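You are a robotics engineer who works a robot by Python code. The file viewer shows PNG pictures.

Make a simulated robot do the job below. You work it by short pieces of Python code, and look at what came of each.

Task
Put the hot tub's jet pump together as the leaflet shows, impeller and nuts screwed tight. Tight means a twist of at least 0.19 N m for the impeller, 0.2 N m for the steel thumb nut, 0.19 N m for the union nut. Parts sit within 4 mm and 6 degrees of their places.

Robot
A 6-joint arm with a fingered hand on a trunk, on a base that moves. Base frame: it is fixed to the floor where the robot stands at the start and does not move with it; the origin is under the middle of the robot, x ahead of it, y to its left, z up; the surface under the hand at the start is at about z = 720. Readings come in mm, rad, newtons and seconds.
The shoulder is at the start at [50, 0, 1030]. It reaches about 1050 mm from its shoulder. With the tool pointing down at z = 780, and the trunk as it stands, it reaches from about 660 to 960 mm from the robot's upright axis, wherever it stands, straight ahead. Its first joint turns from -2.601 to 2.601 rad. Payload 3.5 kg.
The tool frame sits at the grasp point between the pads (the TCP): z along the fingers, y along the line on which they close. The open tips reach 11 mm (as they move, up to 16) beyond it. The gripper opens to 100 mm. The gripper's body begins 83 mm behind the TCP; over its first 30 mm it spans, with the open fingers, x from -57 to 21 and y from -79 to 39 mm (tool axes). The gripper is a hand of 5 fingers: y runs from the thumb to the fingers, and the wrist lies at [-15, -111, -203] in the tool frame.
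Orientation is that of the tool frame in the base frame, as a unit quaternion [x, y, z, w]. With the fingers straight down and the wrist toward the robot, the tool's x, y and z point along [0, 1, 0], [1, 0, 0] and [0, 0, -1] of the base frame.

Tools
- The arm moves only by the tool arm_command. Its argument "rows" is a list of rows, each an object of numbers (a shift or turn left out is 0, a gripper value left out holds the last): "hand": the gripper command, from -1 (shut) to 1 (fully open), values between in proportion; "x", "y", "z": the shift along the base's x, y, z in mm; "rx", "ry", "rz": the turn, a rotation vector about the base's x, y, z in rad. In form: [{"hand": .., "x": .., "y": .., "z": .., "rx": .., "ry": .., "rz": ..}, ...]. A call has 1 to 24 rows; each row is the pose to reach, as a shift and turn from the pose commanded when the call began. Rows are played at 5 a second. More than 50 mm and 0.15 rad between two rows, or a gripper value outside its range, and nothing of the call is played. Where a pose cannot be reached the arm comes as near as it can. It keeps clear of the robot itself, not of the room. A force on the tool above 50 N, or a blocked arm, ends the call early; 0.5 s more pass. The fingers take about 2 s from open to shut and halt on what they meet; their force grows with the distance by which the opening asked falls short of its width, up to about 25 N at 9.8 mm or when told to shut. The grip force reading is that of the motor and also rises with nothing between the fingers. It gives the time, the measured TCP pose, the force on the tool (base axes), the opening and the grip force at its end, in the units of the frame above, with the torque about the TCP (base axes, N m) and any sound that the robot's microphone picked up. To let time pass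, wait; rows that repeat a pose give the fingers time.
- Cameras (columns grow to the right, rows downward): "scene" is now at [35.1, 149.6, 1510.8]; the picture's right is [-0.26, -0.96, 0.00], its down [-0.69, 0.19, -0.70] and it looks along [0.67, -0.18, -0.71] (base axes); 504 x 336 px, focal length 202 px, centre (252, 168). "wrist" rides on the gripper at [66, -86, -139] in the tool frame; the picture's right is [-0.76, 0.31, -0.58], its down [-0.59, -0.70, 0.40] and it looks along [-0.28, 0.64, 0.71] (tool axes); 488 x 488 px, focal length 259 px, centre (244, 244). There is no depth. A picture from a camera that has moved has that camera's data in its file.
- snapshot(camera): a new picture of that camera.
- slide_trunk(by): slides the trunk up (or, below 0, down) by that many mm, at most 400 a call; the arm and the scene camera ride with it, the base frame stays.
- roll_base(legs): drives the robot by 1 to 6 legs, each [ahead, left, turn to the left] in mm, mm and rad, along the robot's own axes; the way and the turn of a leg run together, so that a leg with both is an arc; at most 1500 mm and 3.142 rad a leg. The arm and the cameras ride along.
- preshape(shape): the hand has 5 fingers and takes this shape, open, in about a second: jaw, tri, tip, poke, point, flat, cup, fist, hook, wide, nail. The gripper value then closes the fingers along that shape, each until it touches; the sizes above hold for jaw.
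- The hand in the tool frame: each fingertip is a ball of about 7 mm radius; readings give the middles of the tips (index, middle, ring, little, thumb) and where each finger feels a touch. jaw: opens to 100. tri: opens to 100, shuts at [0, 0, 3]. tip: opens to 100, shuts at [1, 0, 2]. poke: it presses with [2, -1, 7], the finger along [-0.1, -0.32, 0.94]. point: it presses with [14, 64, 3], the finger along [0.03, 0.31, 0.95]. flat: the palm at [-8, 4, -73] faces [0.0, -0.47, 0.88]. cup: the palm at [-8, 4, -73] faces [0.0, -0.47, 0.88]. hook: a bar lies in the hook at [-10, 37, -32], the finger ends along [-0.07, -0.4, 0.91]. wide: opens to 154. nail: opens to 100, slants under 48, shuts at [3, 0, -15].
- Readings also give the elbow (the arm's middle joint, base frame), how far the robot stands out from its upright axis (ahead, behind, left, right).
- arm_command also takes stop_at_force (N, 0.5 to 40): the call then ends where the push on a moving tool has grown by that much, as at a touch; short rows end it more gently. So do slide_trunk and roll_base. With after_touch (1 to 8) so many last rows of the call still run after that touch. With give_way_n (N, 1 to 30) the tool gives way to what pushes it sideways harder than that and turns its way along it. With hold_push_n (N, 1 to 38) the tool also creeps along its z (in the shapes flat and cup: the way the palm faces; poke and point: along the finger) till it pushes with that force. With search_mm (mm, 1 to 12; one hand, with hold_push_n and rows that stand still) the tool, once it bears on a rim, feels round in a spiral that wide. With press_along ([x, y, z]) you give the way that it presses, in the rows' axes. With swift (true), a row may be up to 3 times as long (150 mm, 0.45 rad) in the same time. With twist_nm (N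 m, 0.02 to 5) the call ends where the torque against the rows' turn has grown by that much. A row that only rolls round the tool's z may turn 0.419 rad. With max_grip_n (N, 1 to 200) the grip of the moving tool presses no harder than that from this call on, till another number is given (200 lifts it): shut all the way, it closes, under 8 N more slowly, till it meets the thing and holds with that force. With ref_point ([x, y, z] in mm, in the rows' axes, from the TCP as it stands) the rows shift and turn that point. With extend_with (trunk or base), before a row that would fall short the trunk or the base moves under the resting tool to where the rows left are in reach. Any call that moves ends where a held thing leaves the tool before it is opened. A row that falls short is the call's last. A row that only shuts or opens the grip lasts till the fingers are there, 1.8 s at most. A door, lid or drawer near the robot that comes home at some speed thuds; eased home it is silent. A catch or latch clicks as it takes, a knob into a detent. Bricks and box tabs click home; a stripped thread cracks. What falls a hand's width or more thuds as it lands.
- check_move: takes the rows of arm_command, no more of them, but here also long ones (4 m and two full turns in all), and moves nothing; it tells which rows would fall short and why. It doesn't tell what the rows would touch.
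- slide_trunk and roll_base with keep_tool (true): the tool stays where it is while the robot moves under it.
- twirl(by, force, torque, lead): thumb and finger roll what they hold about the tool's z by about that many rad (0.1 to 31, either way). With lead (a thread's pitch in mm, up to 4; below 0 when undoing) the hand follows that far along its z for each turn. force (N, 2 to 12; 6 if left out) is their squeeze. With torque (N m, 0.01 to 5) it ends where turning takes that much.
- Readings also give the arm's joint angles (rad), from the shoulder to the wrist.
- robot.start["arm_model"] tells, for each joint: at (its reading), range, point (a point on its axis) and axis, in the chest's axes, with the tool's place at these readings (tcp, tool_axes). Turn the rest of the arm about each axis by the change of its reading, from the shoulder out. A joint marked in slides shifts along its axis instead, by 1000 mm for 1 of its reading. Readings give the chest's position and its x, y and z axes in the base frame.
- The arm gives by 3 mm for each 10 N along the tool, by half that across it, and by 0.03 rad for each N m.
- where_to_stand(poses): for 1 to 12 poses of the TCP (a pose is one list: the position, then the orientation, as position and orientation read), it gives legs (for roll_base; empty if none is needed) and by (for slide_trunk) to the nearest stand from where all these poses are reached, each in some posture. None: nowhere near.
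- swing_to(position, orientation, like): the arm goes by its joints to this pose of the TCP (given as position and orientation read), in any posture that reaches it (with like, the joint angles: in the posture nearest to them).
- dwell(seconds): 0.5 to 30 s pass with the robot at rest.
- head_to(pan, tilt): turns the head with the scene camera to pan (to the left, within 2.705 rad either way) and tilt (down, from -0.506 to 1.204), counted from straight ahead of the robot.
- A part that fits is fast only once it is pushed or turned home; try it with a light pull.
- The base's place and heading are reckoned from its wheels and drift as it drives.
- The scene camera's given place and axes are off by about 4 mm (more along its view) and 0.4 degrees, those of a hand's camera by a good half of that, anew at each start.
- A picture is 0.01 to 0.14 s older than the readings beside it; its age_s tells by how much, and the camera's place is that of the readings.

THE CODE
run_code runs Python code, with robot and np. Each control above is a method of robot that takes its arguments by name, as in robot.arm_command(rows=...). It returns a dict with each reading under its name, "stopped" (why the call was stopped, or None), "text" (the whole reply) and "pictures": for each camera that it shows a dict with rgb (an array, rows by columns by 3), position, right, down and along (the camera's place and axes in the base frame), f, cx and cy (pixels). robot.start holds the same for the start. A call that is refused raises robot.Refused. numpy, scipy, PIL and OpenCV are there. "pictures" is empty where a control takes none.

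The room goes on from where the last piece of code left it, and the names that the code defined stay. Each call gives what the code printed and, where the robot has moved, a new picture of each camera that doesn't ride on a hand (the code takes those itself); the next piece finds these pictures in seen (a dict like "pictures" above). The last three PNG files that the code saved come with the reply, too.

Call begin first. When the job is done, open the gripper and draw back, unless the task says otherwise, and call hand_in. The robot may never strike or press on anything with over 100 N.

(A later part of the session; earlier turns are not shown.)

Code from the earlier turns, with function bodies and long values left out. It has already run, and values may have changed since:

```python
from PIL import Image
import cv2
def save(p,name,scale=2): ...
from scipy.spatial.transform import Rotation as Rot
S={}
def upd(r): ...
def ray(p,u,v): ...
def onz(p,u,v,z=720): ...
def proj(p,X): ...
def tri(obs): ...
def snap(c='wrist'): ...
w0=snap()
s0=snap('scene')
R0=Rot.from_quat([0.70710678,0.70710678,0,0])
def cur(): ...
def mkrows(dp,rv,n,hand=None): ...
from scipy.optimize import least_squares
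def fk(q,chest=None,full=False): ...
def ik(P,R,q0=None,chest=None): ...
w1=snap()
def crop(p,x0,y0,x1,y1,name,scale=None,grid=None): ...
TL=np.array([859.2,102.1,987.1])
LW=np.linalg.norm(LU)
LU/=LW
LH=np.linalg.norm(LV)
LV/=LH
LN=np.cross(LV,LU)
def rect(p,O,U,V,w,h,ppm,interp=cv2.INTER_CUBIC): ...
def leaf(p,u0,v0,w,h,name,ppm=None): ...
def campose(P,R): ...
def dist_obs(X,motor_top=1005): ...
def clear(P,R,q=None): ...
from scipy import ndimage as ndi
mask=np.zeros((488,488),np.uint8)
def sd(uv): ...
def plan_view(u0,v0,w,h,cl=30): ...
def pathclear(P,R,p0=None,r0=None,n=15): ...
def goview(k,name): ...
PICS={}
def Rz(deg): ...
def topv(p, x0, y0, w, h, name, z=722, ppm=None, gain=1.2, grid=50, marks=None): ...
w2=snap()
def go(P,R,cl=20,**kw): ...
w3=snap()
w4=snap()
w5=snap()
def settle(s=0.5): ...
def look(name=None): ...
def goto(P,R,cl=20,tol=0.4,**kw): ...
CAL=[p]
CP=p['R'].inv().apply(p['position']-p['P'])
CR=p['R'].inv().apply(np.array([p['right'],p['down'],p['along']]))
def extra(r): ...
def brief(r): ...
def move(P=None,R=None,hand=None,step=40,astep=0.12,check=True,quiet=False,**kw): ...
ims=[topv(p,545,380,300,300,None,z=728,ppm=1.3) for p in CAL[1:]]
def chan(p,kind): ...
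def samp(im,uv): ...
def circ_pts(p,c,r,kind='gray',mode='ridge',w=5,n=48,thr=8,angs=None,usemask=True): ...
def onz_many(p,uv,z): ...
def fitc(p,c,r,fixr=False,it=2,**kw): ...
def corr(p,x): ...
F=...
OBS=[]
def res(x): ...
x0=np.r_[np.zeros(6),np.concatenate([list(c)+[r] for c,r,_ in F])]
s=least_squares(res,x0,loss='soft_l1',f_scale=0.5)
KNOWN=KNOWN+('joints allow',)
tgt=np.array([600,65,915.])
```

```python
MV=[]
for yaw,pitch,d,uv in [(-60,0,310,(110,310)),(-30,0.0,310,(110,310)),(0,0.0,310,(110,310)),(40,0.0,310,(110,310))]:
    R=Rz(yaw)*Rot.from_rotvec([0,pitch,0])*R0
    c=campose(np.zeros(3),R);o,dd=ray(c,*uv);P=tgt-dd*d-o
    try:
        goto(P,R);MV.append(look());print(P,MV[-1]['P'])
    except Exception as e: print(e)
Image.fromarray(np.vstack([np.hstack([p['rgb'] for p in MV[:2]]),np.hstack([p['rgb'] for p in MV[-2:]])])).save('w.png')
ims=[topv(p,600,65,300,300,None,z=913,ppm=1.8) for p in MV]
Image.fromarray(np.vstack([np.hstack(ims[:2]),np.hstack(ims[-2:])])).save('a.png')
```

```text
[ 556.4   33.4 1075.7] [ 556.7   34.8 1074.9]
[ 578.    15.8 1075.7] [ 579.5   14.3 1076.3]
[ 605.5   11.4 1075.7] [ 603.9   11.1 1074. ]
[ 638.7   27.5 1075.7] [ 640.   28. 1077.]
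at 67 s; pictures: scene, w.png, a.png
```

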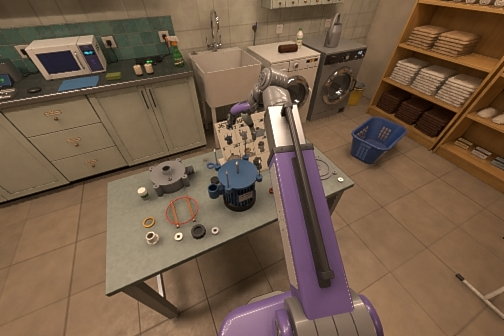

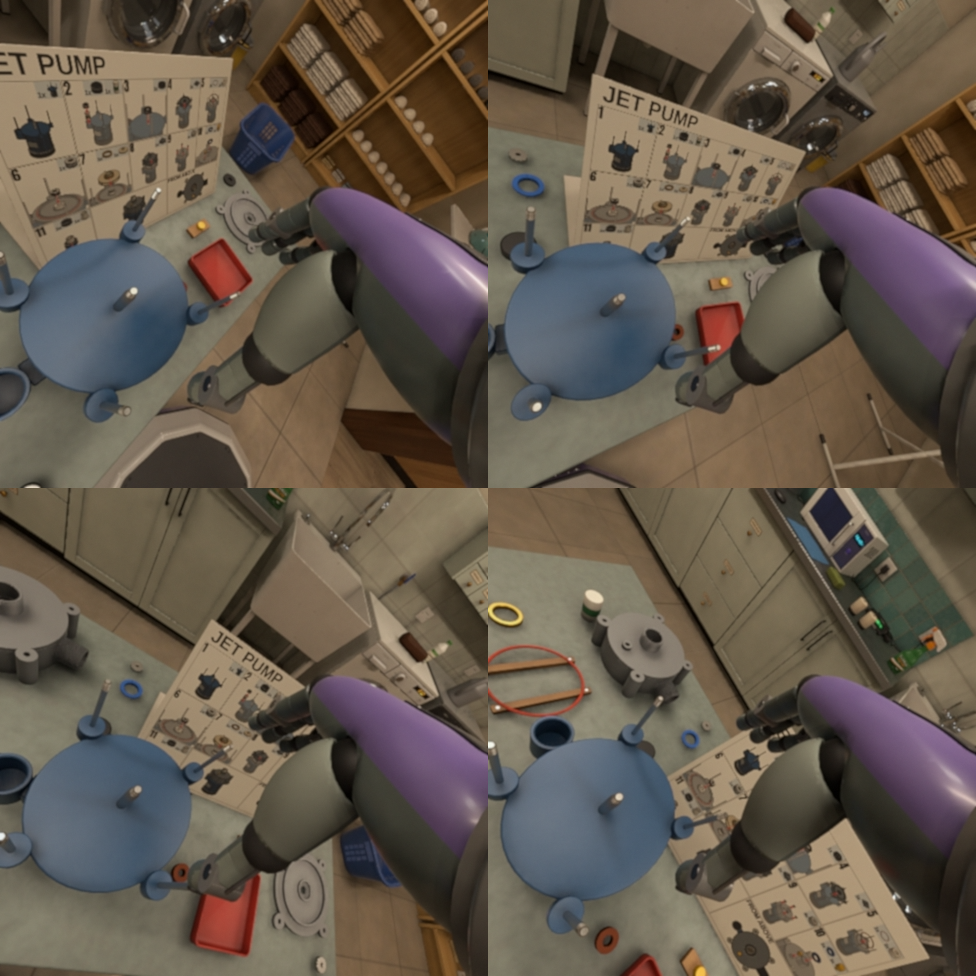

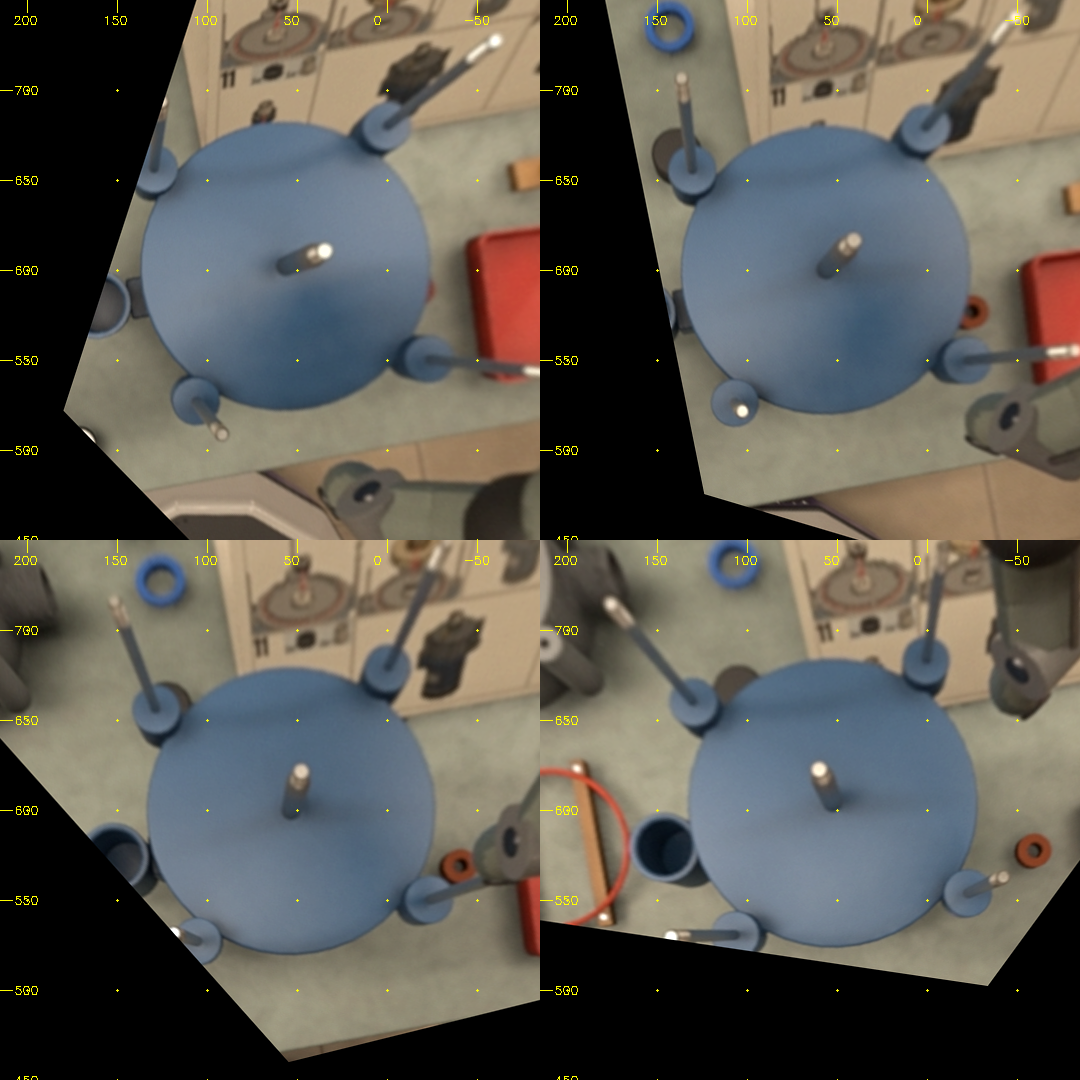

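```python
def addR(p):
    if 'R' not in p:
        A=np.array([p['right'],p['down'],p['along']]);p['R']=Rot.from_matrix(A.T@np.linalg.inv(CR.T));p['P']=np.array(p['position'])-p['R'].apply(CP)
    return p
ALL=[addR(p) for p in [w0,w1,w2,w3,w4,w5]+list(PICS.values())+CAL+MV]
sift=cv2.SIFT_create(contrastThreshold=0.012,enable_precise_upscale=True)
def feats(p):
    if 'kp' in p: return
    g=cv2.cvtColor(p['rgb'],cv2.COLOR_RGB2GRAY)
    kp,de=sift.detectAndCompute(g,(mask*255).astype(np.uint8))
    de=np.sqrt(de/de.sum(1,keepdims=True));p['kp']=np.array([k.pt for k in kp])+0.5;p['de']=de.astype(np.float32)
def rays(p,uv):
    d=np.array(p['along'])+np.outer((uv[:,0]-p['cx'])/p['f'],p['right'])+np.outer((uv[:,1]-p['cy'])/p['f'],p['down']);return d/np.linalg.norm(d,axis=1)[:,None]
for p in ALL: feats(p)
print([len(p['kp']) for p in ALL])
par={}
def find(a):
    while par.setdefault(a,a)!=a: a=par[a]
    return a
nm=0
for i in range(len(ALL)):
    for j in range(i):
        a,b=ALL[i],ALL[j];D=2-2*a['de']@b['de'].T
        o=np.argsort(D,1)[:,:2];ii=np.arange(len(D));ok=(D[ii,o[:,0]]<0.55*D[ii,o[:,1]])&(D.argmin(0)[o[:,0]]==ii)&(D[ii,o[:,0]]<0.15)
        for k in ii[ok]:
            X,e=tri([(a,*a['kp'][k]),(b,*b['kp'][o[k,0]])])
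            if np.abs(e).max()<3.5 and (X-a['position'])@a['along']>80: par[find((i,k))]=find((j,o[k,0]));nm+=1
tr={}
for a in list(par): tr.setdefault(find(a),[]).append(a)
TR=[];X0=[]
for t_ in tr.values():
    if len(t_)<3 or len({i for i,k in t_})<len(t_): continue
    X,e=tri([(ALL[i],*ALL[i]['kp'][k]) for i,k in t_])
    if np.abs(e).max()<5 and np.linalg.norm(X)<6000: TR.append(t_);X0.append(X)
print(nm,len(TR),np.bincount([i for t_ in TR for i,k in t_]))
```

```text
[873, 1328, 1125, 748, 681, 815, 1351, 1282, 1150, 1030, 863, 1300, 1320, 1281, 1591, 583, 575, 612, 534, 611, 816, 956, 1501, 1271, 977, 972]
11146 1393 [286 428 203 134  97 137 372 383 184 159 216 371 343 541 608  60  37  30
  68  69 107  36 305 378 324 130]
at 67 s; pictures: none, as the robot has not moved
```

```python
import scipy.sparse as sp, scipy.sparse.linalg as spl
oi=np.array([i for t_ in TR for i,k in t_]);oj=np.array([j for j,t_ in enumerate(TR) for _ in t_]);ouv=np.array([ALL[i]['kp'][k] for t_ in TR for i,k in t_])
N=len(ALL);M=len(TR)
Pn=np.array([p['P'] for p in ALL]);Rn=Rot.concatenate([p['R'] for p in ALL])
def ba_res(g,e,X):
    R=Rot.from_rotvec(e[:,3:]/1000)*Rn;P=Pn+e[:,:3]
    C=P+R.apply(CP+g[:3]);Rc=(R*Rot.from_rotvec(g[3:6]/1000)).as_matrix()@CR.T
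    Y=np.einsum('nji,nj->ni',Rc[oi],X[oj]-C[oi]);f=258.8+g[6]
    return 244+f*Y[:,:2]/Y[:,2:]-ouv
def runba(sp_=0.8,sr=3.0,it=15):
    g=np.zeros(7);e=np.zeros((N,6));X=np.array(X0).copy();n=len(oi)
    for _ in range(it):
        r=ba_res(g,e,X);w=1/np.sqrt(1+(np.linalg.norm(r,axis=1)/(0.4 if _>2 else 2))**2)/0.25
        rows=[];cols=[];vals=[];rr=np.arange(2*n)
        def add(d,c): rows.append(rr);cols.append(np.repeat(c,2));vals.append(((d-r)/1e-3*w[:,None]).ravel())
        for k in range(7): d=np.zeros(7);d[k]=1e-3;add(ba_res(g+d,e,X),np.full(n,k))
        for k in range(6): d=np.zeros(6);d[k]=1e-3;add(ba_res(g,e+d,X),7+oi*6+k)
        for k in range(3): d=np.zeros(3);d[k]=1e-3;add(ba_res(g,e,X+d),7+6*N+oj*3+k)
        J=sp.csr_matrix((np.concatenate(vals),(np.concatenate(rows),np.concatenate(cols))))
        pw=np.r_[[1/2.5]*3,[1/5]*3,1/0.05,np.tile([1/sp_]*3+[1/sr]*3,N),np.full(3*M,1/300)]**2
        x=np.r_[g,e.ravel(),np.zeros(3*M)]
        H=(J.T@J+sp.diags(pw)).tocsc();dx=-spl.spsolve(H,J.T@(r*w[:,None]).ravel()+pw*x)
        g+=dx[:7];e+=dx[7:7+6*N].reshape(N,6);X+=dx[7+6*N:].reshape(M,3)
    r=ba_res(g,e,X);I=np.zeros((H.shape[0],7));I[:7]=np.eye(7);sg=np.sqrt(np.diag(spl.splu(H).solve(I)[:7]))
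    return g,e,X,r,sg
g,e,X,r,sg=runba()
print(g.round(2).tolist(),sg.round(2).tolist(),np.median(np.linalg.norm(r,axis=1)));print(e);print(e.std(0))
```

```text
[1.59, 0.83, -0.44, 0.24, 0.78, -6.13, -0.03] [0.31, 0.38, 0.55, 0.9, 0.75, 0.87, 0.05] 0.20035245164705623
[[-0.1  0.7 -0.1 -0.4  0.2  0.9]
 [-0.1 -1.1 -1.  -1.1  2.1  1. ]
 [-0.1  0.3  0.5 -2.2  1.2 -0. ]
 [-0.8  0.7 -0.2 -1.7  1.3 -1.4]
 [ 0.  -1.8  0.5 -2.6  0.  -2.5]
 [ 0.4 -1.1  0.9 -1.1 -0.4 -2.7]
 [-0.  -0.1 -0.2 -1.3  0.8 -0.1]
 [-0.1  0.6 -0.1 -0.2 -1.5  1.7]
 [-0.2  0.4 -0.3  1.2 -1.5  0.3]
 [-0.4 -1.5 -0.   1.7 -2.2  1.1]
 [ 0.6  0.5 -0.1 -0.5 -1.7 -0.6]
 [-0.9  1.1  0.2 -1.6  0.5 -0.1]
 [-0.3 -0.7 -0.   1.4 -0.7 -0.4]
 [ 1.  -0.1  0.3 -1.1 -1.7  0.9]
 [ 0.5 -0.5 -0.2 -1.  -0.9  2.1]
 [ 0.1  1.  -0.3 -0.9 -0.2 -1.2]
 [ 0.1 -0.2 -1.1  1.8  2.4 -1.1]
 [-0.4 -0.1  0.3  2.5  1.4 -0.6]
 [ 0.7  0.4  0.2  1.5  2.4 -1.2]
 [ 0.1  1.  -0.8 -0.1 -0.6  2.1]
 [-1.3  0.7 -0.6  2.5 -1.   0.5]
 [ 0.1 -0.9  0.2  3.  -0.7  2.9]
 [ 0.7 -0.5  0.5 -0.3 -0.4 -0.8]
 [ 0.1  0.7 -0.  -0.3 -1.   0.9]
 [ 0.9  0.5  1.1  0.6  1.4  2.3]
 [-0.7 -0.1  0.5 -1.8  1.  -1.7]]
[0.5 0.8 0.5 1.5 1.3 1.4]
at 67 s; pictures: none, as the robot has not moved
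```

```python
print(np.array([p['R'].inv().apply(p['position']-p['P']) for p in CAL+MV]).round(2).tolist())
CP0,CR0=CP.copy(),CR.copy()
CP=CP0+g[:3];CR=Rot.from_rotvec(g[3:6]/1000).apply(CR0);GCAL=g.copy();LMX=X.copy()
def setpose(p,P,R):
    p.update(campose(P,R));p['Pt']=P;p['Rt']=R
for p,ee in zip(ALL,e): setpose(p,p['P']+ee[:3],Rot.from_rotvec(ee[3:]/1000)*p['R'])
def look(name=None,dw=True):
    if dw: settle()
    p=snap();P,R=cur();p['P']=P;p['R']=R;p['raw']=p['position'];setpose(p,P,R);p['tips']=np.array(S['r']['fingertips'])
    if name: save(p,name)
    return p
def multi(ps,c,r,show=True,fixz=False,**kw):
    c=np.array(c,float)
    for _ in range(2):
        ob=[]
        for p in ps:
            f=fitc(p,c,r,**kw)
            if f and f['n']>=8: ob.append((p,f['uv']))
        if not ob: print('none');return
        z0=c[2]
        def rs(x): return np.concatenate([np.hypot(*(onz_many(p,uv,z0 if fixz else x[2])[:,:2]-x[:2]).T)-x[3] for p,uv in ob])
        s=least_squares(rs,np.r_[c,r],loss='cauchy',f_scale=0.3);c=s.x[:3];r=s.x[3]
        if fixz: c[2]=z0
    if show: print(c,round(r,2),len(ob),len(s.fun),round(np.median(np.abs(s.fun)),2))
    return c,r
multi(MV,[602,54,913],80,kind='blue',mode='down',w=4,thr=3)
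for c in ([528,105],[656,130],[678,1],[551,-22]): multi(MV,c+[913],13,kind='blue',mode='down',w=3,thr=3)
for c,r,kw in F: multi(CAL,c,r,**kw)
print('shaft',tri([(MV[0],132,292),(MV[1],619-488,298),(MV[2],136,790-488),(MV[3],618-488,797-488)]))
```

```text
[[65.19, -86.95, -138.2], [66.0, -87.89, -137.21], [65.69, -86.27, -138.88], [65.32, -87.73, -138.33], [66.37, -86.19, -140.05], [66.26, -88.48, -140.43], [62.99, -85.24, -140.24], [65.69, -84.44, -140.36], [66.24, -87.94, -139.09], [65.69, -86.31, -139.81], [65.95, -85.87, -139.4]]
[604.9  54.9 900.2] 83.4 4 159 0.2
[528.5 107.2 910. ] 13.45 4 138 0.25
[657.5 131.4 912.5] 13.38 4 125 0.27
[681.2   2.3 913. ] 13.02 4 132 0.28
[552.5 -21.6 912.6] 13.37 4 136 0.26
[601.5 321.4 734.7] 68.7 7 467 0.15
[581.1 462.7 728.4] 20.75 7 293 0.15
[477.7 339.5 733.5] 16.06 7 308 0.14
shaft (array([605.2,  55.6, 961.4]), [[-0.1, 0.3], [0.3, -0.0], [-0.1, -0.2], [0.1, 0.1]])
at 67 s; pictures: none, as the robot has not moved
```

```python
for p in CAL+MV:
    print((p['P']-p['Pt']),end=' ')
print()
def look(name=None,dw=True):
    if dw: settle()
    p=snap();P,R=cur();p['raw']=p['position']
    A=np.array([p['right'],p['down'],p['along']]);R2=Rot.from_matrix(A.T@np.linalg.inv(CR0.T));P2=p['raw']-R2.apply(CPraw)
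    R=Rot.from_rotvec((R2*R.inv()).as_rotvec()/2)*R;P=(P+P2)/2
    p['P']=P;p['R']=R;setpose(p,P,R);p['tips']=np.array(S['r']['fingertips'])
    if name: save(p,name)
    return p
CPraw=np.array([65.6,-86.7,-139.2])
MC=np.array([604.9,54.8]);ZF=912.7;MA=10.5
def multiview(ps,X,half,name,scale=None,marks=None,gain=1.2):
    ims=[]
    for p in ps:
        uv=proj(p,X);d=(np.array(X)-p['position'])@p['along'];h=half*258.8/d;sc=(scale or 330)/(2*h)
        Mx=np.array([[sc,0,(h-uv[0]+0.5)*sc-0.5],[0,sc,(h-uv[1]+0.5)*sc-0.5]]);n=scale or 330
        im=cv2.warpAffine(p['rgb'],Mx,(n,n),flags=cv2.INTER_CUBIC);im=np.ascontiguousarray(np.clip(im*float(gain),0,255).astype(np.uint8))
        for m in marks or []:
            a=np.linspace(0,2*np.pi,60);Y=np.array(m[:3])+m[3]*np.stack([np.cos(a),np.sin(a),0*a],-1)
            q=((proj(p,Y)-uv+h)*sc-0.5)*16;cv2.polylines(im,[q.astype(np.int32)],True,(0,255,255),1,cv2.LINE_AA,4)
        ims.append(im)
    k=min(len(ims),max(1,1100//(scale or 330)))
    while len(ims)%k: ims.append(np.zeros_like(ims[0]))
    Image.fromarray(np.vstack([np.hstack(ims[i:i+k]) for i in range(0,len(ims),k)])).save(name)
w6=CAL[0]
Xp,e_=tri([(w6,503/2,908/2),(w5,435/2,925/2),(MV[3],549-488,734-488)]);print(Xp,e_)
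multiview([w5,w6,MV[3]],Xp,60,'a.png',marks=[list(Xp)+[20.5]])
Xc,e_=tri([(w6,509/2,427/2),(w5,292/2,448/2),(MV[3],593-488,599-488)]);print(Xc,e_)
multiview([w5,w6,MV[3],CAL[4],CAL[5],CAL[6]],Xc,60,'b.png',marks=[list(Xc)+[16],list(Xc[:2])+[721,16]])
Xk,e_=tri([(w0,146/2,643/2),(w4,303/2,906/2),(w6,571/2,791/2)]);print(Xk,e_)
multiview([w0,w4,w6],Xk,50,'c.png',marks=[list(Xk)+[22],list(Xk[:2])+[721,22]])
```

```text
[-0.1 -1.   0.3] [-0.1  0.2  1.1] [ 0.4  0.1 -0.3] [-0.7 -0.4 -0.2] [-0.1 -1.   0.8] [ 1.3 -0.7  0.6] [-0.1  0.9 -0.2] [-0.7  0.5 -0.5] [-0.1 -0.7  0. ] [-0.9 -0.5 -1.1] [ 0.7  0.1 -0.5] 
[583.2 167.5 861.4] [[-0.5, 0.1], [-1.6, 2.8], [3.2, -1.1]]
[726.7 490.7 770.3] [[-0.2, -0.1], [-0.3, 0.5], [0.6, -0.2]]
[741.3 153.6 735.7] [[0.1, 0.8], [-0.3, -0.5], [0.4, -0.1]]
at 67 s; pictures: a.png, b.png, c.png
```

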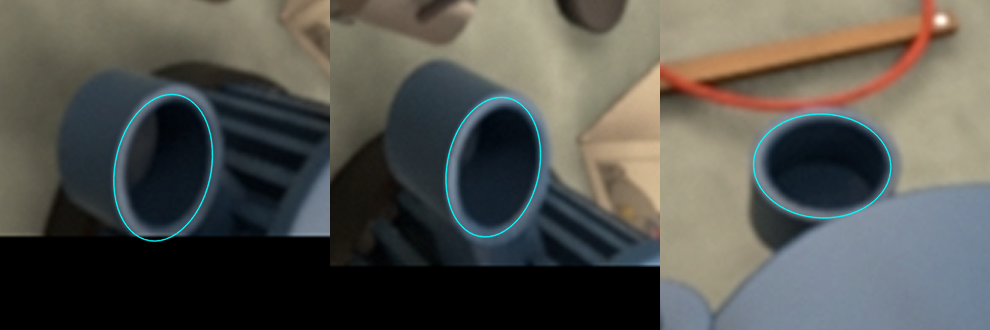

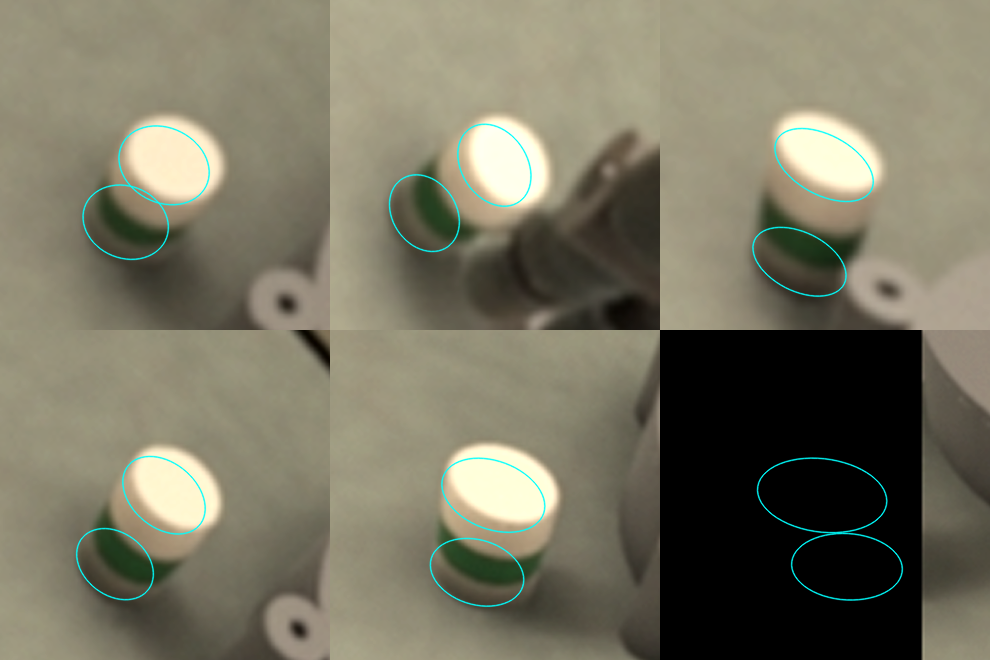

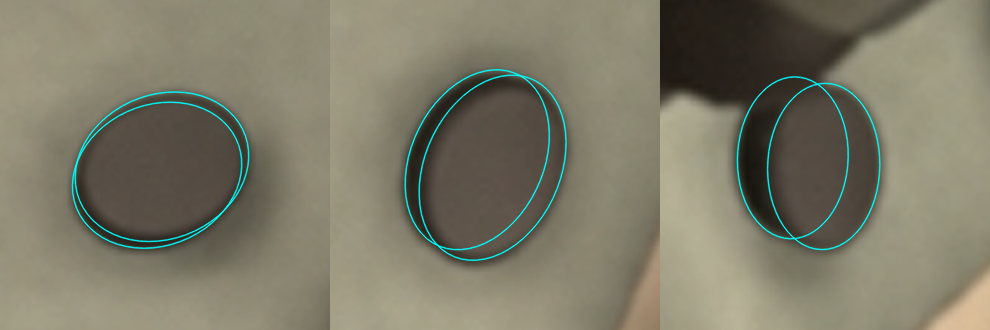

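```python
goto([700,300,1050],Rz(23)*R0)
def hand(h,n=1,**kw):
    r=robot.arm_command(rows=[dict(hand=float(h))]*n,**kw);upd(r);return r
HT={}
ims=[]
for sh in ['tri','tip','nail']:
    r=robot.preshape(shape=sh);upd(r)
    for h in [1,0.3,0,-0.2,-0.4,-0.6,-0.8,-1]:
        hand(h);r=settle();HT[sh,h]=(r['gripper_width'],np.array(r['fingertips']));print(sh,h,r['gripper_width'],r['grip_force'],r['fingertips'])
        if h in(-0.2,-1):
            p=look(dw=False);im=cv2.resize(p['rgb'][150:420,130:400],None,fx=1.35,fy=1.35,interpolation=cv2.INTER_CUBIC)
            for t_ in p['tips']:
                X=p['P']+p['R'].apply(t_);uv=(proj(p,X)-[130,150])*1.35;d=(X-p['position'])@p['along'];cv2.circle(im,tuple(((uv-0.5)*16).astype(int)),int(7*258.8/d*1.35*16),(0,255,255),1,cv2.LINE_AA,4)
            ims.append(im)
Image.fromarray(np.vstack([np.hstack(ims[0::2]),np.hstack(ims[1::2])])).save('a.png')
```

```text
tri 1 99.6 0.1 [[7.8, 54.8, 0.1], [-9.1, 57.6, 4.1], [-23.5, -15.9, -41.2], [-33.4, -15.1, -47.8], [0.0, -57.9, 2.9]]
tri 0.3 65.6 0.0 [[8.1, 39.1, 4.3], [-9.1, 38.5, 3.8], [-23.6, -16.9, -41.0], [-33.3, -16.2, -48.6], [0.1, -40.1, 3.3]]
tri 0 52.5 0.0 [[9.1, 32.0, 4.3], [-8.9, 32.3, 3.9], [-23.1, -15.9, -40.7], [-33.3, -16.2, -48.6], [-0.6, -33.3, 3.4]]
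tri -0.2 39.5 0.0 [[8.6, 26.4, 3.7], [-9.2, 26.9, 3.2], [-23.9, -17.6, -41.0], [-33.9, -15.8, -49.2], [0.3, -28.0, 2.2]]
tri -0.4 27.8 0.1 [[9.6, 21.9, 3.2], [-8.4, 21.8, 2.6], [-22.7, -16.9, -40.5], [-33.7, -15.7, -49.1], [0.3, -22.3, 2.6]]
tri -0.6 20.2 0.1 [[8.0, 16.7, 4.1], [-9.1, 17.1, 4.2], [-23.4, -16.1, -41.2], [-33.7, -14.7, -48.1], [0.4, -16.8, 3.1]]
tri -0.8 9.0 0.1 [[8.2, 12.0, 2.1], [-8.8, 13.0, 3.8], [-24.0, -17.0, -41.0], [-33.1, -15.5, -48.0], [0.4, -12.8, 3.7]]
tri -1 0.1 24.8 [[7.0, 5.3, 2.3], [-9.5, 0.9, 1.5], [-23.1, -18.8, -49.2], [-31.0, -18.1, -58.7], [1.1, -2.2, 0.9]]
tip 1 97.7 0.0 [[0.8, 54.3, 0.2], [-8.9, -11.5, -32.3], [-24.0, -17.2, -40.6], [-33.2, -15.6, -48.5], [-0.9, -57.7, 1.3]]
tip 0.3 63.7 0.0 [[-0.2, 38.4, 2.4], [-9.5, -11.5, -33.0], [-24.0, -17.2, -40.6], [-34.1, -15.6, -49.5], [-0.3, -40.7, 3.4]]
tip 0 51.8 0.2 [[-0.1, 32.1, 3.3], [-9.0, -11.9, -32.8], [-24.0, -17.2, -40.6], [-33.4, -15.6, -48.9], [-0.2, -32.8, 2.9]]
tip -0.2 38.4 0.0 [[0.0, 26.8, 3.5], [-7.5, -12.2, -32.6], [-24.0, -17.2, -40.6], [-33.4, -15.6, -48.9], [-0.2, -27.3, 2.9]]
tip -0.4 29.6 0.1 [[-0.2, 21.8, 4.5], [-7.5, -12.2, -32.6], [-24.0, -17.2, -40.6], [-33.4, -15.6, -48.9], [0.3, -22.7, 3.3]]
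tip -0.6 22.4 0.1 [[-0.4, 16.8, 2.9], [-8.6, -11.9, -33.0], [-24.0, -17.2, -40.6], [-33.4, -15.6, -48.9], [0.6, -17.5, 3.2]]
tip -0.8 10.1 0.1 [[0.9, 12.4, 3.0], [-8.4, -12.0, -31.8], [-23.0, -17.3, -40.9], [-33.1, -16.5, -48.7], [-0.8, -13.6, 2.8]]
tip -1 0.1 25.2 [[3.6, 3.7, 0.6], [-8.9, -11.1, -35.3], [-22.7, -19.3, -49.6], [-32.4, -17.1, -58.1], [-1.2, -8.2, 4.5]]
nail 1 98.0 0.1 [[1.7, 55.1, 0.7], [-8.7, -11.8, -31.9], [-24.1, -17.4, -40.8], [-32.5, -16.0, -49.0], [0.1, -58.0, 3.3]]
nail 0.3 69.1 10.9 [[1.4, 24.5, -0.5], [-8.2, -15.9, -47.1], [-23.6, -20.0, -53.0], [-31.1, -17.9, -61.5], [1.5, -25.9, 1.1]]
nail 0 49.9 0.0 [[1.1, 32.1, -11.8], [-8.8, -11.7, -31.4], [-23.6, -17.4, -40.4], [-32.6, -16.0, -49.0], [0.5, -32.2, -12.2]]
nail -0.2 39.9 0.1 [[2.1, 26.7, -13.5], [-8.6, -12.2, -32.3], [-23.6, -17.4, -40.4], [-33.5, -15.2, -49.7], [1.9, -27.7, -13.9]]
nail -0.4 29.5 0.0 [[2.6, 22.1, -14.2], [-8.1, -12.5, -32.3], [-24.2, -15.9, -41.0], [-32.2, -15.6, -48.1], [1.4, -23.2, -14.8]]
nail -0.6 20.8 0.0 [[3.7, 17.0, -14.3], [-8.1, -12.5, -32.3], [-23.1, -17.6, -39.5], [-32.2, -15.6, -48.1], [1.8, -18.2, -15.1]]
nail -0.8 10.1 0.1 [[3.9, 12.3, -14.6], [-8.1, -12.5, -32.3], [-24.3, -17.1, -40.0], [-34.3, -16.2, -48.7], [3.4, -12.6, -14.3]]
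nail -1 0.0 25.2 [[4.9, 3.5, -17.6], [-9.3, -13.8, -37.0], [-22.7, -18.0, -45.0], [-32.3, -17.0, -52.9], [3.2, -5.1, -16.9]]
at 114 s; pictures: scene, a.png
```

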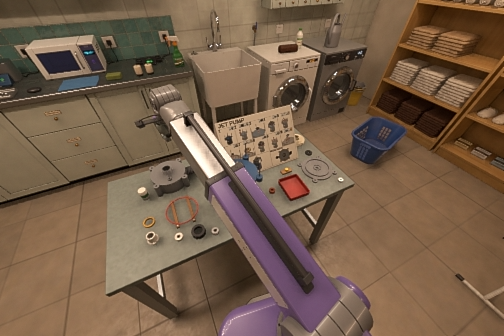

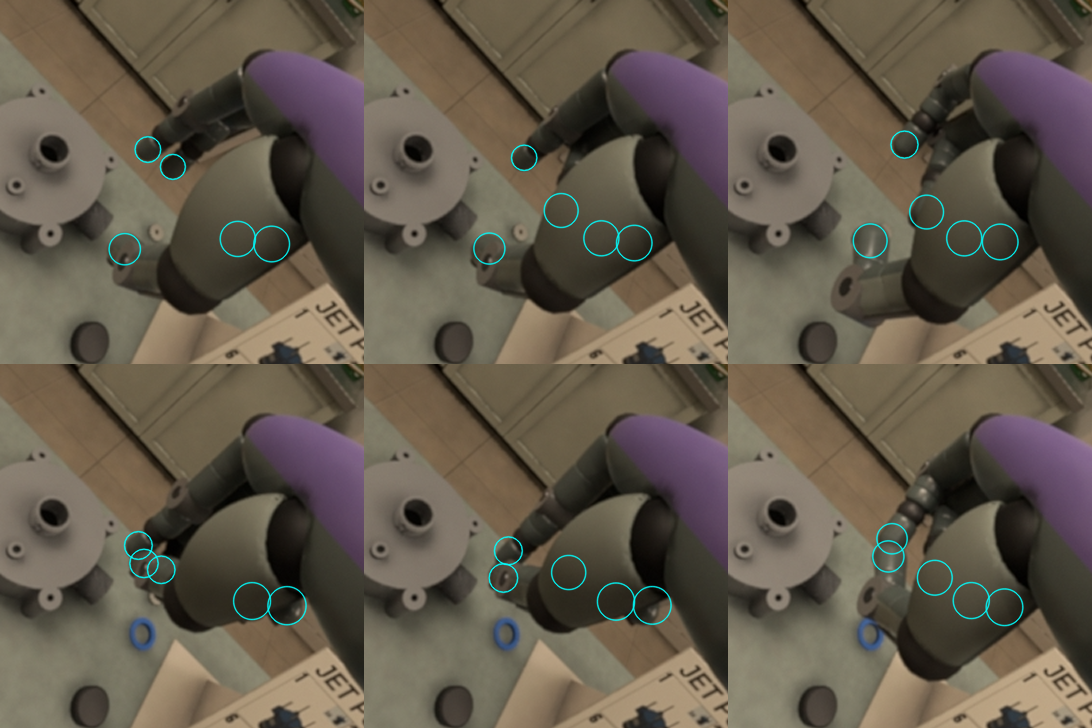

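```python
r=robot.preshape(shape='tri');upd(r);hand(-0.2);settle()
R=Rz(-55)*R0
goto([560,230,1180],R)
upd(robot.head_to(pan=0.25,tilt=0.45));settle()
s=snap('scene');P,R=cur()
O=P+R.apply([0,-260,-330]);im=rect(s,O,R.apply([0,1,0]),R.apply([0,0,1]),380,380,2.6);im=np.ascontiguousarray(im)
for y in range(-250,121,50):
    for z in range(-300,51,50): cv2.circle(im,(int((y+260)*2.6),int((z+330)*2.6)),2,(255,255,0) if (y,z)!=(0,0) else (255,0,0),-1)
Image.fromarray(im).save('a.png');print(R.inv().apply(s['position']-P))
```

```text
Traceback (most recent call last):
  File "code28", line 4, in <module>
    goto([560,230,1180],R)
    ~~~~^^^^^^^^^^^^^^^^^^
  File "code16", line 11, in goto
    c,e=pathclear(P,R);assert c>cl and e<3,(c,e)
                              ^^^^^^^^^^^^
AssertionError: (np.float64(51.64871590779098), np.float64(5.811871573209296))
at 118 s; pictures: scene
```

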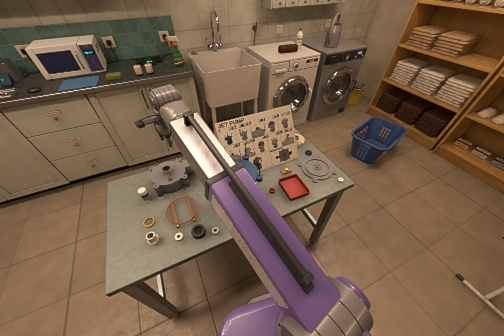

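```python
cs=np.array([35,150,1510.]);best=[]
for yaw in (-40,-55,-70):
  for pit in (0,-0.3,-0.6):
    for rol in (-0.5,0,0.5):
        R=Rz(yaw)*Rot.from_rotvec([0,pit,0])*Rot.from_rotvec([rol,0,0])*R0;P=np.array([600,150,1200.])
        q,e=ik(P,R);v=R.inv().apply(cs-P);v/=np.linalg.norm(v)
        if e<0.5: best.append((abs(v[0]),yaw,pit,rol,q.round(2).tolist()))
best.sort(reverse=True);print(best[:4])
_,yaw,pit,rol,_q=best[0]
R=Rz(yaw)*Rot.from_rotvec([0,pit,0])*Rot.from_rotvec([rol,0,0])*R0
goto([600,150,1200],R)
upd(robot.head_to(pan=0.1,tilt=0.45));settle()
s=snap('scene');P,R=cur()
O=P+R.apply([0,-260,-330]);im=rect(s,O,R.apply([0,1,0]),R.apply([0,0,1]),380,380,2.6);im=np.ascontiguousarray(im)
for y in range(-250,121,50):
    for z in range(-300,51,50): cv2.circle(im,(int((y+260)*2.6),int((z+330)*2.6)),2,(255,255,0) if (y,z)!=(0,0) else (255,0,0),-1)
Image.fromarray(im).save('a.png');print(R.inv().apply(s['position']-P))
```

```text
[(np.float64(0.8666888264571033), -40, -0.6, -0.5, [-0.64, 2.0, 0.0, 0.14, -1.42, -1.83, 0.76]), (np.float64(0.8238349785832262), -70, -0.6, 0, [-0.63, 2.02, 0.0, 0.16, -1.38, -1.95, 1.21]), (np.float64(0.8100169493362185), -40, -0.3, -0.5, [-0.58, 2.07, 0.0, 0.18, -1.17, -1.94, 0.64]), (np.float64(0.718156226765751), -55, 0, 0, [-0.46, 2.19, 0.0, 0.17, -0.7, -1.97, 1.06])]
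[-543.4 -177.8 -305.3]
at 123 s; pictures: scene, a.png
```

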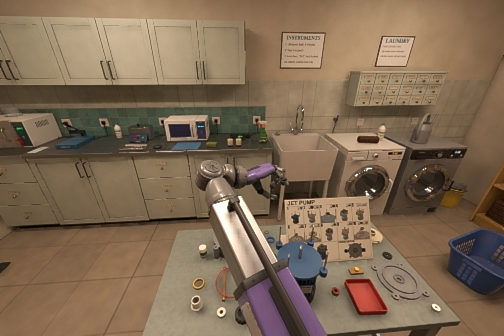

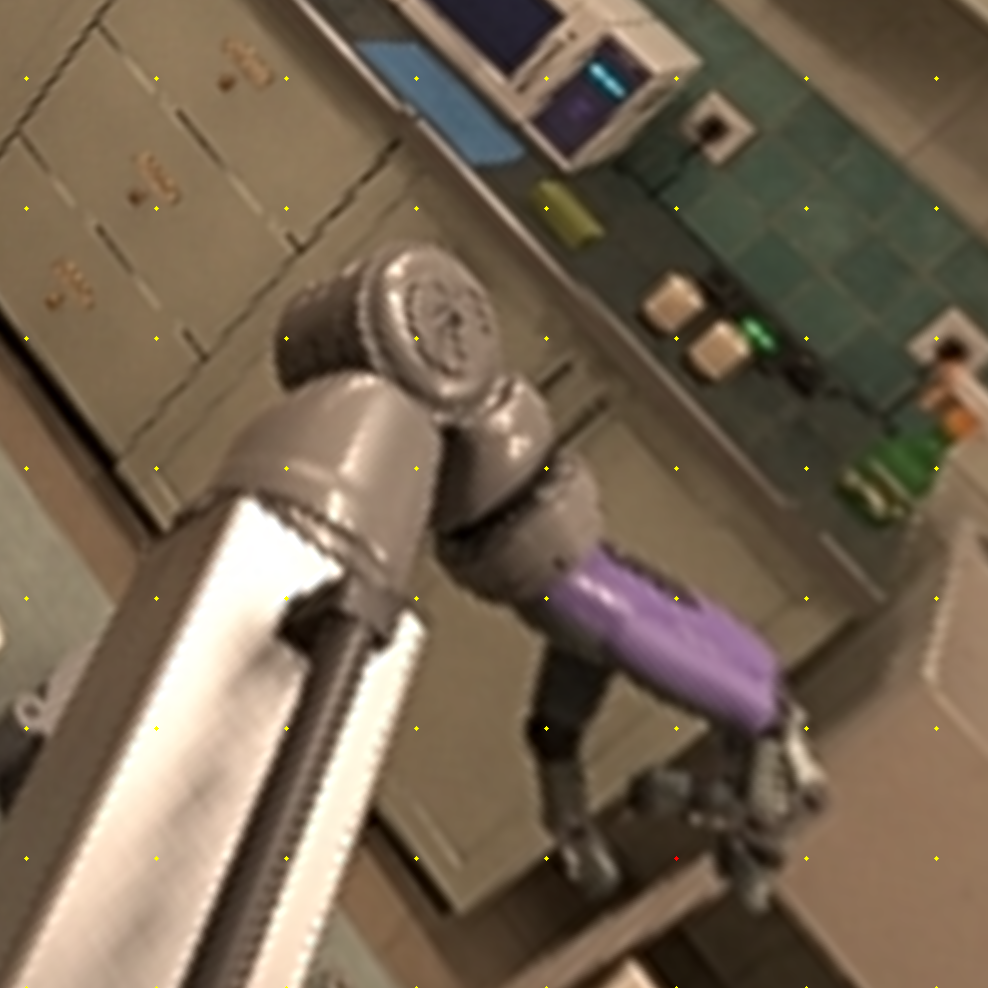

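```python
def spheres(w=60,shape='tri'):
    s=[(0,-w/2-7,3,7.5),(0,-w/2-13,-15,10),(0,-w/4-38,-45,13),(0,-42,-80,20)]
    fx={'tri':(8.5,-9),'tip':(0,),'jaw':(6,-11,-28),'wide':(6,-11,-28)}[shape]
    for x in fx: s+=[(x,w/2+7,3,7.5),(x,w/2+12,-15,9),(x,w/4+35,-35,10)]
    if shape=='tip': s+=[(-9,25,-30,10),(-9,5,-26,9),(-9,-12,-32,8)]
    if shape in('tri','tip'): s+=[(-26,25,-35,10),(-25,0,-33,9),(-24,-16,-41,8),(-46,20,-42,10),(-38,0,-42,9),(-33,-15,-48,8)]
    else: s+=[(-43,w/2+5,-21,7.5),(-46,w/4+30,-45,10)]
    for x in(-45,-27,-8,11):
        for f in np.linspace(0,1,4): s.append((x,27-72*f,-68-45*f,13))
    s+=[(-15,-58,-132,38),(-15,-85,-168,36),(-15,-111,-203,60),(66,-86,-139,27),(35,-75,-140,15)]
    return np.array(s,float)
def mpt(a,b):  # motor frame: a ahead, b left
    t=np.radians(MA);return MC+a*np.array([np.cos(t),np.sin(t)])+b*np.array([-np.sin(t),np.cos(t)])
SR=65.5
def motor_obs():
    O={'flange':(*MC,81,895,ZF),'body':(*MC,78,720,900),'shaft':(*MC,6,900,962),'pocket':(*mpt(0,112),23,820,866)}
    for i,(a,b) in enumerate([(1,1),(1,-1),(-1,-1),(-1,1)]):
        O['stud%d'%i]=(*mpt(a*SR,b*SR),3.5,900,1004);O['ear%d'%i]=(*mpt(a*SR,b*SR),13.5,890,ZF)
    return O
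OB=motor_obs()
OB.update(housing=(785,372,107,720,800),hinlet=(785,372,21,720,825),capac=(728,490,18,720,777),cap=(741,153.6,22,720,736),tail=(493,441,23,720,775),union=(480,257,30,720,745),imp=(940,-395,52,720,770))
WOFF=np.zeros(3)
def dists(X,rad,skip=()):
    out={'table':(X[:,2]-720-rad).min()}
    for k,(cx,cy,r,z0,z1) in OB.items():
        dr=np.hypot(X[:,0]-cx,X[:,1]-cy)-r;dz=np.maximum(X[:,2]-z1,z0-X[:,2])
        out[k]=(np.where((dr<0)&(dz<0),np.maximum(dr,dz),np.hypot(np.maximum(dr,0),np.maximum(dz,0)))-rad).min()
    Y=X-TL-WOFF;u=Y@LU;v=Y@LV;n=Y@LN
    du=np.maximum(np.maximum(-u,u-LW),0);dv=np.maximum(np.maximum(-v,v-LH),0)
    out['leaflet']=(np.sqrt(du**2+dv**2+np.maximum(np.maximum(n,-n-8),0)**2)-rad).min()
    for k in skip: out.pop(k,None)
    return out
HS=dict(w=60,shape='tri',held=None,skip=())
def clear2(P,R,q=None,chest=None,**kw):
    h=dict(HS);h.update(kw);s=spheres(h['w'],h['shape'])
    if h['held'] is not None: s=np.vstack([s,h['held']])
    X=np.array(P)+R.apply(s[:,:3]);rad=s[:,3]
    if q is not None:
        pts=fk(q,chest,full=True)[2];a,b=pts[5],pts[1];L=np.linalg.norm(b-a);t=np.arange(30,L,30)
        X=np.vstack([X,a+t[:,None]*(b-a)/L]);rad=np.r_[rad,np.where(t<100,50,np.where(t<300,65,85))]
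    return dists(X,rad,h['skip'])
def clear(P,R,q=None): return min(clear2(P,R,q).values())
def report(P,R,trunk=0,**kw):
    r=S['r'];chest=(np.array(r['chest position'])+[0,0,trunk],np.array(r['chest axes']).T)
    P=np.array(P,float);az=np.arctan2(P[1]-chest[0][1],P[0]-chest[0][0])-np.arctan2(chest[1][1,0],chest[1][0,0])
    q,e=ik(P,R,[-az,1.7,0,0.15,0,-1.2,0],chest);d=clear2(P,R,q,chest,**kw)
    print(P,'q',q.round(2).tolist(),'err',round(e,1),[(k,round(float(v))) for k,v in sorted(d.items(),key=lambda a:a[1])[:4]])
def ori(yaw,roll=0,pitch=0):
    # roll>0 leans the hand toward tool +x ; pitch>0 tips the wrist forward over the fingers
    return Rz(yaw)*Rot.from_euler('x',-roll,degrees=True)*Rot.from_euler('y',pitch,degrees=True)*R0
pk=mpt(0,112)
for roll in(0,15,25):
  for yaw in(10,0,-10): print(roll,yaw,end=' ');report([*pk,878],ori(yaw,roll),w=50,skip=('pocket',))
for yaw in(0,25,40): report([728,490,768],ori(yaw,25),w=55,skip=('capac',))
for tr_ in(0,150):
  for yaw in(-30,-45,-60): report([741,153.6,732],ori(yaw,15),tr_,w=56,skip=('cap','table'))
```

```text
0 10 [584.5 164.9 878. ] q [-0.3, 1.7, 0.0, 0.0, -0.08, -1.13, 0.13] err 20.4 [('stud3', -8), ('flange', -3), ('body', 5), ('ear0', 18)]
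0 0 [584.5 164.9 878. ] q [-0.34, 1.69, 0.0, 0.0, -0.22, -1.16, 0.37] err 19.1 [('flange', -7), ('stud3', 0), ('body', 4), ('ear0', 12)]
0 -10 [584.5 164.9 878. ] q [-0.38, 1.69, 0.0, 0.0, -0.35, -1.2, 0.61] err 15.0 [('flange', -10), ('body', 3), ('stud3', 5), ('ear0', 9)]
15 10 [584.5 164.9 878. ] q [-0.41, 1.68, 0.0, 0.0, -0.39, -1.16, 0.22] err 14.2 [('flange', 7), ('body', 16), ('stud3', 22), ('ear0', 26)]
15 0 [584.5 164.9 878. ] q [-0.45, 1.67, 0.0, 0.0, -0.5, -1.21, 0.43] err 5.6 [('flange', 4), ('body', 15), ('ear0', 19), ('stud3', 28)]
15 -10 [584.5 164.9 878. ] q [-0.47, 1.67, 0.0, 0.01, -0.58, -1.29, 0.62] err 0.0 [('flange', 1), ('body', 10), ('ear0', 13), ('stud0', 23)]
25 10 [584.5 164.9 878. ] q [-0.48, 1.66, 0.0, 0.0, -0.58, -1.18, 0.26] err 8.6 [('flange', 14), ('body', 22), ('ear0', 30), ('stud0', 35)]
25 0 [584.5 164.9 878. ] q [-0.51, 1.65, 0.0, 0.01, -0.66, -1.26, 0.44] err 0.0 [('flange', 12), ('body', 16), ('ear0', 24), ('stud0', 34)]
25 -10 [584.5 164.9 878. ] q [-0.53, 1.65, 0.0, 0.03, -0.72, -1.38, 0.6] err 0.0 [('flange', 8), ('body', 10), ('ear0', 17), ('stud0', 27)]
[728. 490. 768.] q [-0.78, 1.48, 0.0, 0.32, -0.76, -1.31, 0.77] err 0.0 [('housing', -4), ('table', 34), ('hinlet', 70), ('tail', 132)]
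[728. 490. 768.] q [-0.75, 1.47, 0.0, 0.27, -0.64, -1.0, 0.39] err 0.0 [('housing', 9), ('table', 34), ('hinlet', 78), ('tail', 130)]
[728. 490. 768.] q [-0.71, 1.47, 0.0, 0.25, -0.48, -0.84, 0.08] err 0.0 [('housing', 9), ('table', 34), ('hinlet', 85), ('tail', 110)]
[741.  153.6 732. ] q [-0.38, 1.42, 0.0, 0.19, -0.69, -1.24, 0.98] err 0.0 [('stud3', 8), ('ear3', 13), ('flange', 16), ('pocket', 22)]
[741.  153.6 732. ] q [-0.38, 1.43, 0.0, 0.22, -0.7, -1.42, 1.19] err 0.0 [('stud3', 12), ('ear3', 18), ('flange', 22), ('housing', 22)]
[741.  153.6 732. ] q [-0.38, 1.43, 0.0, 0.25, -0.67, -1.58, 1.38] err 0.0 [('stud3', 11), ('ear3', 19), ('housing', 22), ('flange', 22)]
[741.  153.6 732. ] q [-0.38, 1.21, 0.0, 0.22, -0.75, -1.08, 1.13] err 0.0 [('stud3', 8), ('leaflet', 22), ('housing', 22), ('flange', 30)]
[741.  153.6 732. ] q [-0.38, 1.22, 0.0, 0.25, -0.73, -1.26, 1.33] err 0.0 [('stud3', 13), ('housing', 22), ('leaflet', 24), ('flange', 37)]
[741.  153.6 732. ] q [-0.38, 1.24, 0.0, 0.28, -0.68, -1.43, 1.51] err 0.0 [('stud3', 7), ('housing', 22), ('leaflet', 23), ('stud0', 37)]
at 123 s; pictures: none, as the robot has not moved
```

```python
S['Rd']=Rot.identity();S['td']=np.zeros(3)
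def toW(X): return S['Rd'].apply(X)+S['td']
def upd(r):
    if r.get('position') is not None and 'W' not in r:
        r['W']=dict(p=r['position'],o=r['orientation'],c=r['chest position'],a=r['chest axes']);conv(r)
    if r.get('position') is not None: S['r']=r
    return r
def conv(r):
    w=r['W'];r['position']=toW(w['p']);r['orientation']=(S['Rd']*Rot.from_quat(w['o'])).as_quat();r['chest position']=toW(w['c']);r['chest axes']=S['Rd'].apply(w['a'])
def snap(c='wrist'):
    p=dict(robot.snapshot(camera=c)['pictures'][c]);p['position']=toW(p['position'])
    for k in('right','down','along'): p[k]=S['Rd'].apply(p[k])
    return p
def sync(): S['cp'],S['cR']=cur()
def settle(s=0.5):
    r=upd(robot.dwell(seconds=s));return r
def mkrows(dp,rv,n,hand=None):
    dp=S['Rd'].inv().apply(np.array(dp,float));rv=S['Rd'].inv().apply(np.array(rv,float));rows=[]
    for i in range(1,n+1):
        f=i/n;row={k:float(v*f) for k,v in zip(('x','y','z','rx','ry','rz'),np.r_[dp,rv])}
        if hand is not None: row['hand']=float(hand)
        rows.append(row)
    return rows
def rel(dp=(0,0,0),rv=(0,0,0),hand=None,step=40,astep=0.12,check=True,quiet=True,hold=0,**kw):
    dp=np.array(dp,float);rv=np.array(rv,float)
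    n=int(max(1,np.ceil(np.linalg.norm(dp)/step),np.ceil(np.linalg.norm(rv)/astep)))
    if n+hold>24:
        r=rel(dp/2,rv/2,hand,step,astep,check,True,0,**kw)
        if r['stopped']: return r
        return rel(dp/2,rv/2,hand,step,astep,check,quiet,hold,**kw)
    rows=mkrows(dp,rv,n,hand);rows+=[rows[-1]]*hold
    if check and (np.linalg.norm(dp)>3 or np.linalg.norm(rv)>0.02):
        c=robot.check_move(rows=rows)['text']
        if not c.startswith('every row'): raise RuntimeError(c)
    r=upd(robot.arm_command(rows=rows,**kw))
    S['cp']=S['cp']+dp;S['cR']=Rot.from_rotvec(rv)*S['cR']
    if r['stopped'] or 'hold_push_n' in kw or 'give_way_n' in kw or np.linalg.norm(S['cp']-r['position'])>6: sync()
    if not quiet or r['stopped'] or [e for e in extra(r) if 'touch' not in e]: brief(r)
    return r
def goto(P=None,R=None,cl=12,**kw):
    P=S['cp'] if P is None else np.array(P,float);R=S['cR'] if R is None else R
    if cl is not None:
        c,e=pathclear(P,R,S['cp'],S['cR'],n=20);assert c>cl and e<3,('clearance/reach',c,e)
    r=rel(P-S['cp'],(R*S['cR'].inv()).as_rotvec(),**kw)
    if r['stopped']: raise RuntimeError('stopped: '+str(r['stopped']))
    r=settle();p,r0=cur()
    if np.linalg.norm(r['mean force'])<3:
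        S['cp']=S['cp']+0.3*(p-S['cp']);S['cR']=Rot.from_rotvec(0.3*(r0*S['cR'].inv()).as_rotvec())*S['cR']
    return r
# landmark map
LMD=np.array([ALL[i]['de'][k] for t_ in TR for i,k in t_]);LMI=oj.copy()
_r=np.linalg.norm(ba_res(GCAL,e,LMX) if False else np.zeros((len(oj),2)),axis=1)
_err=np.zeros(len(TR))
for n_,(i,j) in enumerate(zip(oi,oj)): _err[j]=max(_err[j],np.linalg.norm(proj(ALL[i],LMX[j])-ouv[n_]))
_good=_err[LMI]<0.8;LMD=LMD[_good];LMI=LMI[_good]
def locate(p,gate=25,apply=True,sp_=8,sr=8,verbose=True):
    feats(p);D=2-2*p['de']@LMD.T;uvp=proj(p,LMX);dep=(LMX-p['position'])@p['along']
    near=(np.linalg.norm(p['kp'][:,None]-uvp[None],axis=2)<gate)&(dep>50)
    D=np.where(near[:,LMI],D,9);j=D.argmin(1);ok=D.min(1)<0.13;uv=p['kp'][ok];X=LMX[LMI[j[ok]]]
    if len(uv)<12: print('few',len(uv));return None
    def cam(x): return p['P']+x[:3],Rot.from_rotvec(x[3:]/1000)*p['R']
    def f(x): return np.r_[((proj(campose(*cam(x)),X)-uv)/0.4).ravel(),x[:3]/sp_,x[3:]/sr]
    x=np.zeros(6)
    for fs in(20,6,2,1): s=least_squares(f,x,loss='cauchy',f_scale=fs);x=s.x
    er=np.linalg.norm(s.fun[:-6].reshape(-1,2),axis=1)*0.4;inl=er<1;J=s.jac;sg=np.sqrt(np.diag(np.linalg.inv(J.T@J)))
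    if verbose: print('locate',inl.sum(),'/',len(uv),'d',x,'sig',sg[:3])
    P,R=cam(x)
    if apply: setpose(p,P,R)
    return P,R,x,inl.sum()
def setdrift(ps):
    # ps: pictures with reading pose P,R and true pose Pt,Rt
    th=np.mean([(p['Rt']*p['R'].inv()).as_rotvec()[2] for p in ps]);dR=Rot.from_rotvec([0,0,th])
    t=np.mean([p['Pt']-dR.apply(p['P']) for p in ps],0);t[2]=0
    S['Rd']=dR*S['Rd'];S['td']=dR.apply(S['td'])+t;conv(S['r']);S['cp']=dR.apply(S['cp'])+t;S['cR']=dR*S['cR']
    for p in ps: p['P']=dR.apply(p['P'])+t;p['R']=dR*p['R']
    print('drift',np.degrees(S['Rd'].as_rotvec()[2]).round(2),S['td'],[(p['Pt']-p['P']).round(1).tolist() for p in ps])
def drive(legs,**kw):
    r=upd(robot.roll_base(legs=legs,**kw));brief(r);print(r['robot x, y, heading']);settle();sync();return r
def trunk(by,**kw):
    r=upd(robot.slide_trunk(by=by,**kw));brief(r);settle();sync();return r
settle();sync()
goto([720,50,1130],ori(0))
p=look();locate(p)
drive([[-80,200,0]])
upd(robot.head_to(pan=-0.2,tilt=0.85))
p=look('w.png');locate(p)
```

```text
locate 158 / 173 d [ 0.   0.2  0.3 -1.2  1.6  1.2] sig [0.2 0.2 0.4]
t 128.8 pos [ 639.6  254.4 1126.5] F [0.1, -0.4, 0.1] M [-0.03, 0.02, 0.0] w 38.9 g 0.1 stop None []
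[-79.5, 202.8, 0.003]
locate 52 / 68 d [ 0.5 -1.8 -1.3 -0.9  0.9 -1.9] sig [0.6 0.6 2. ]
at 131 s; pictures: scene, w.png
```

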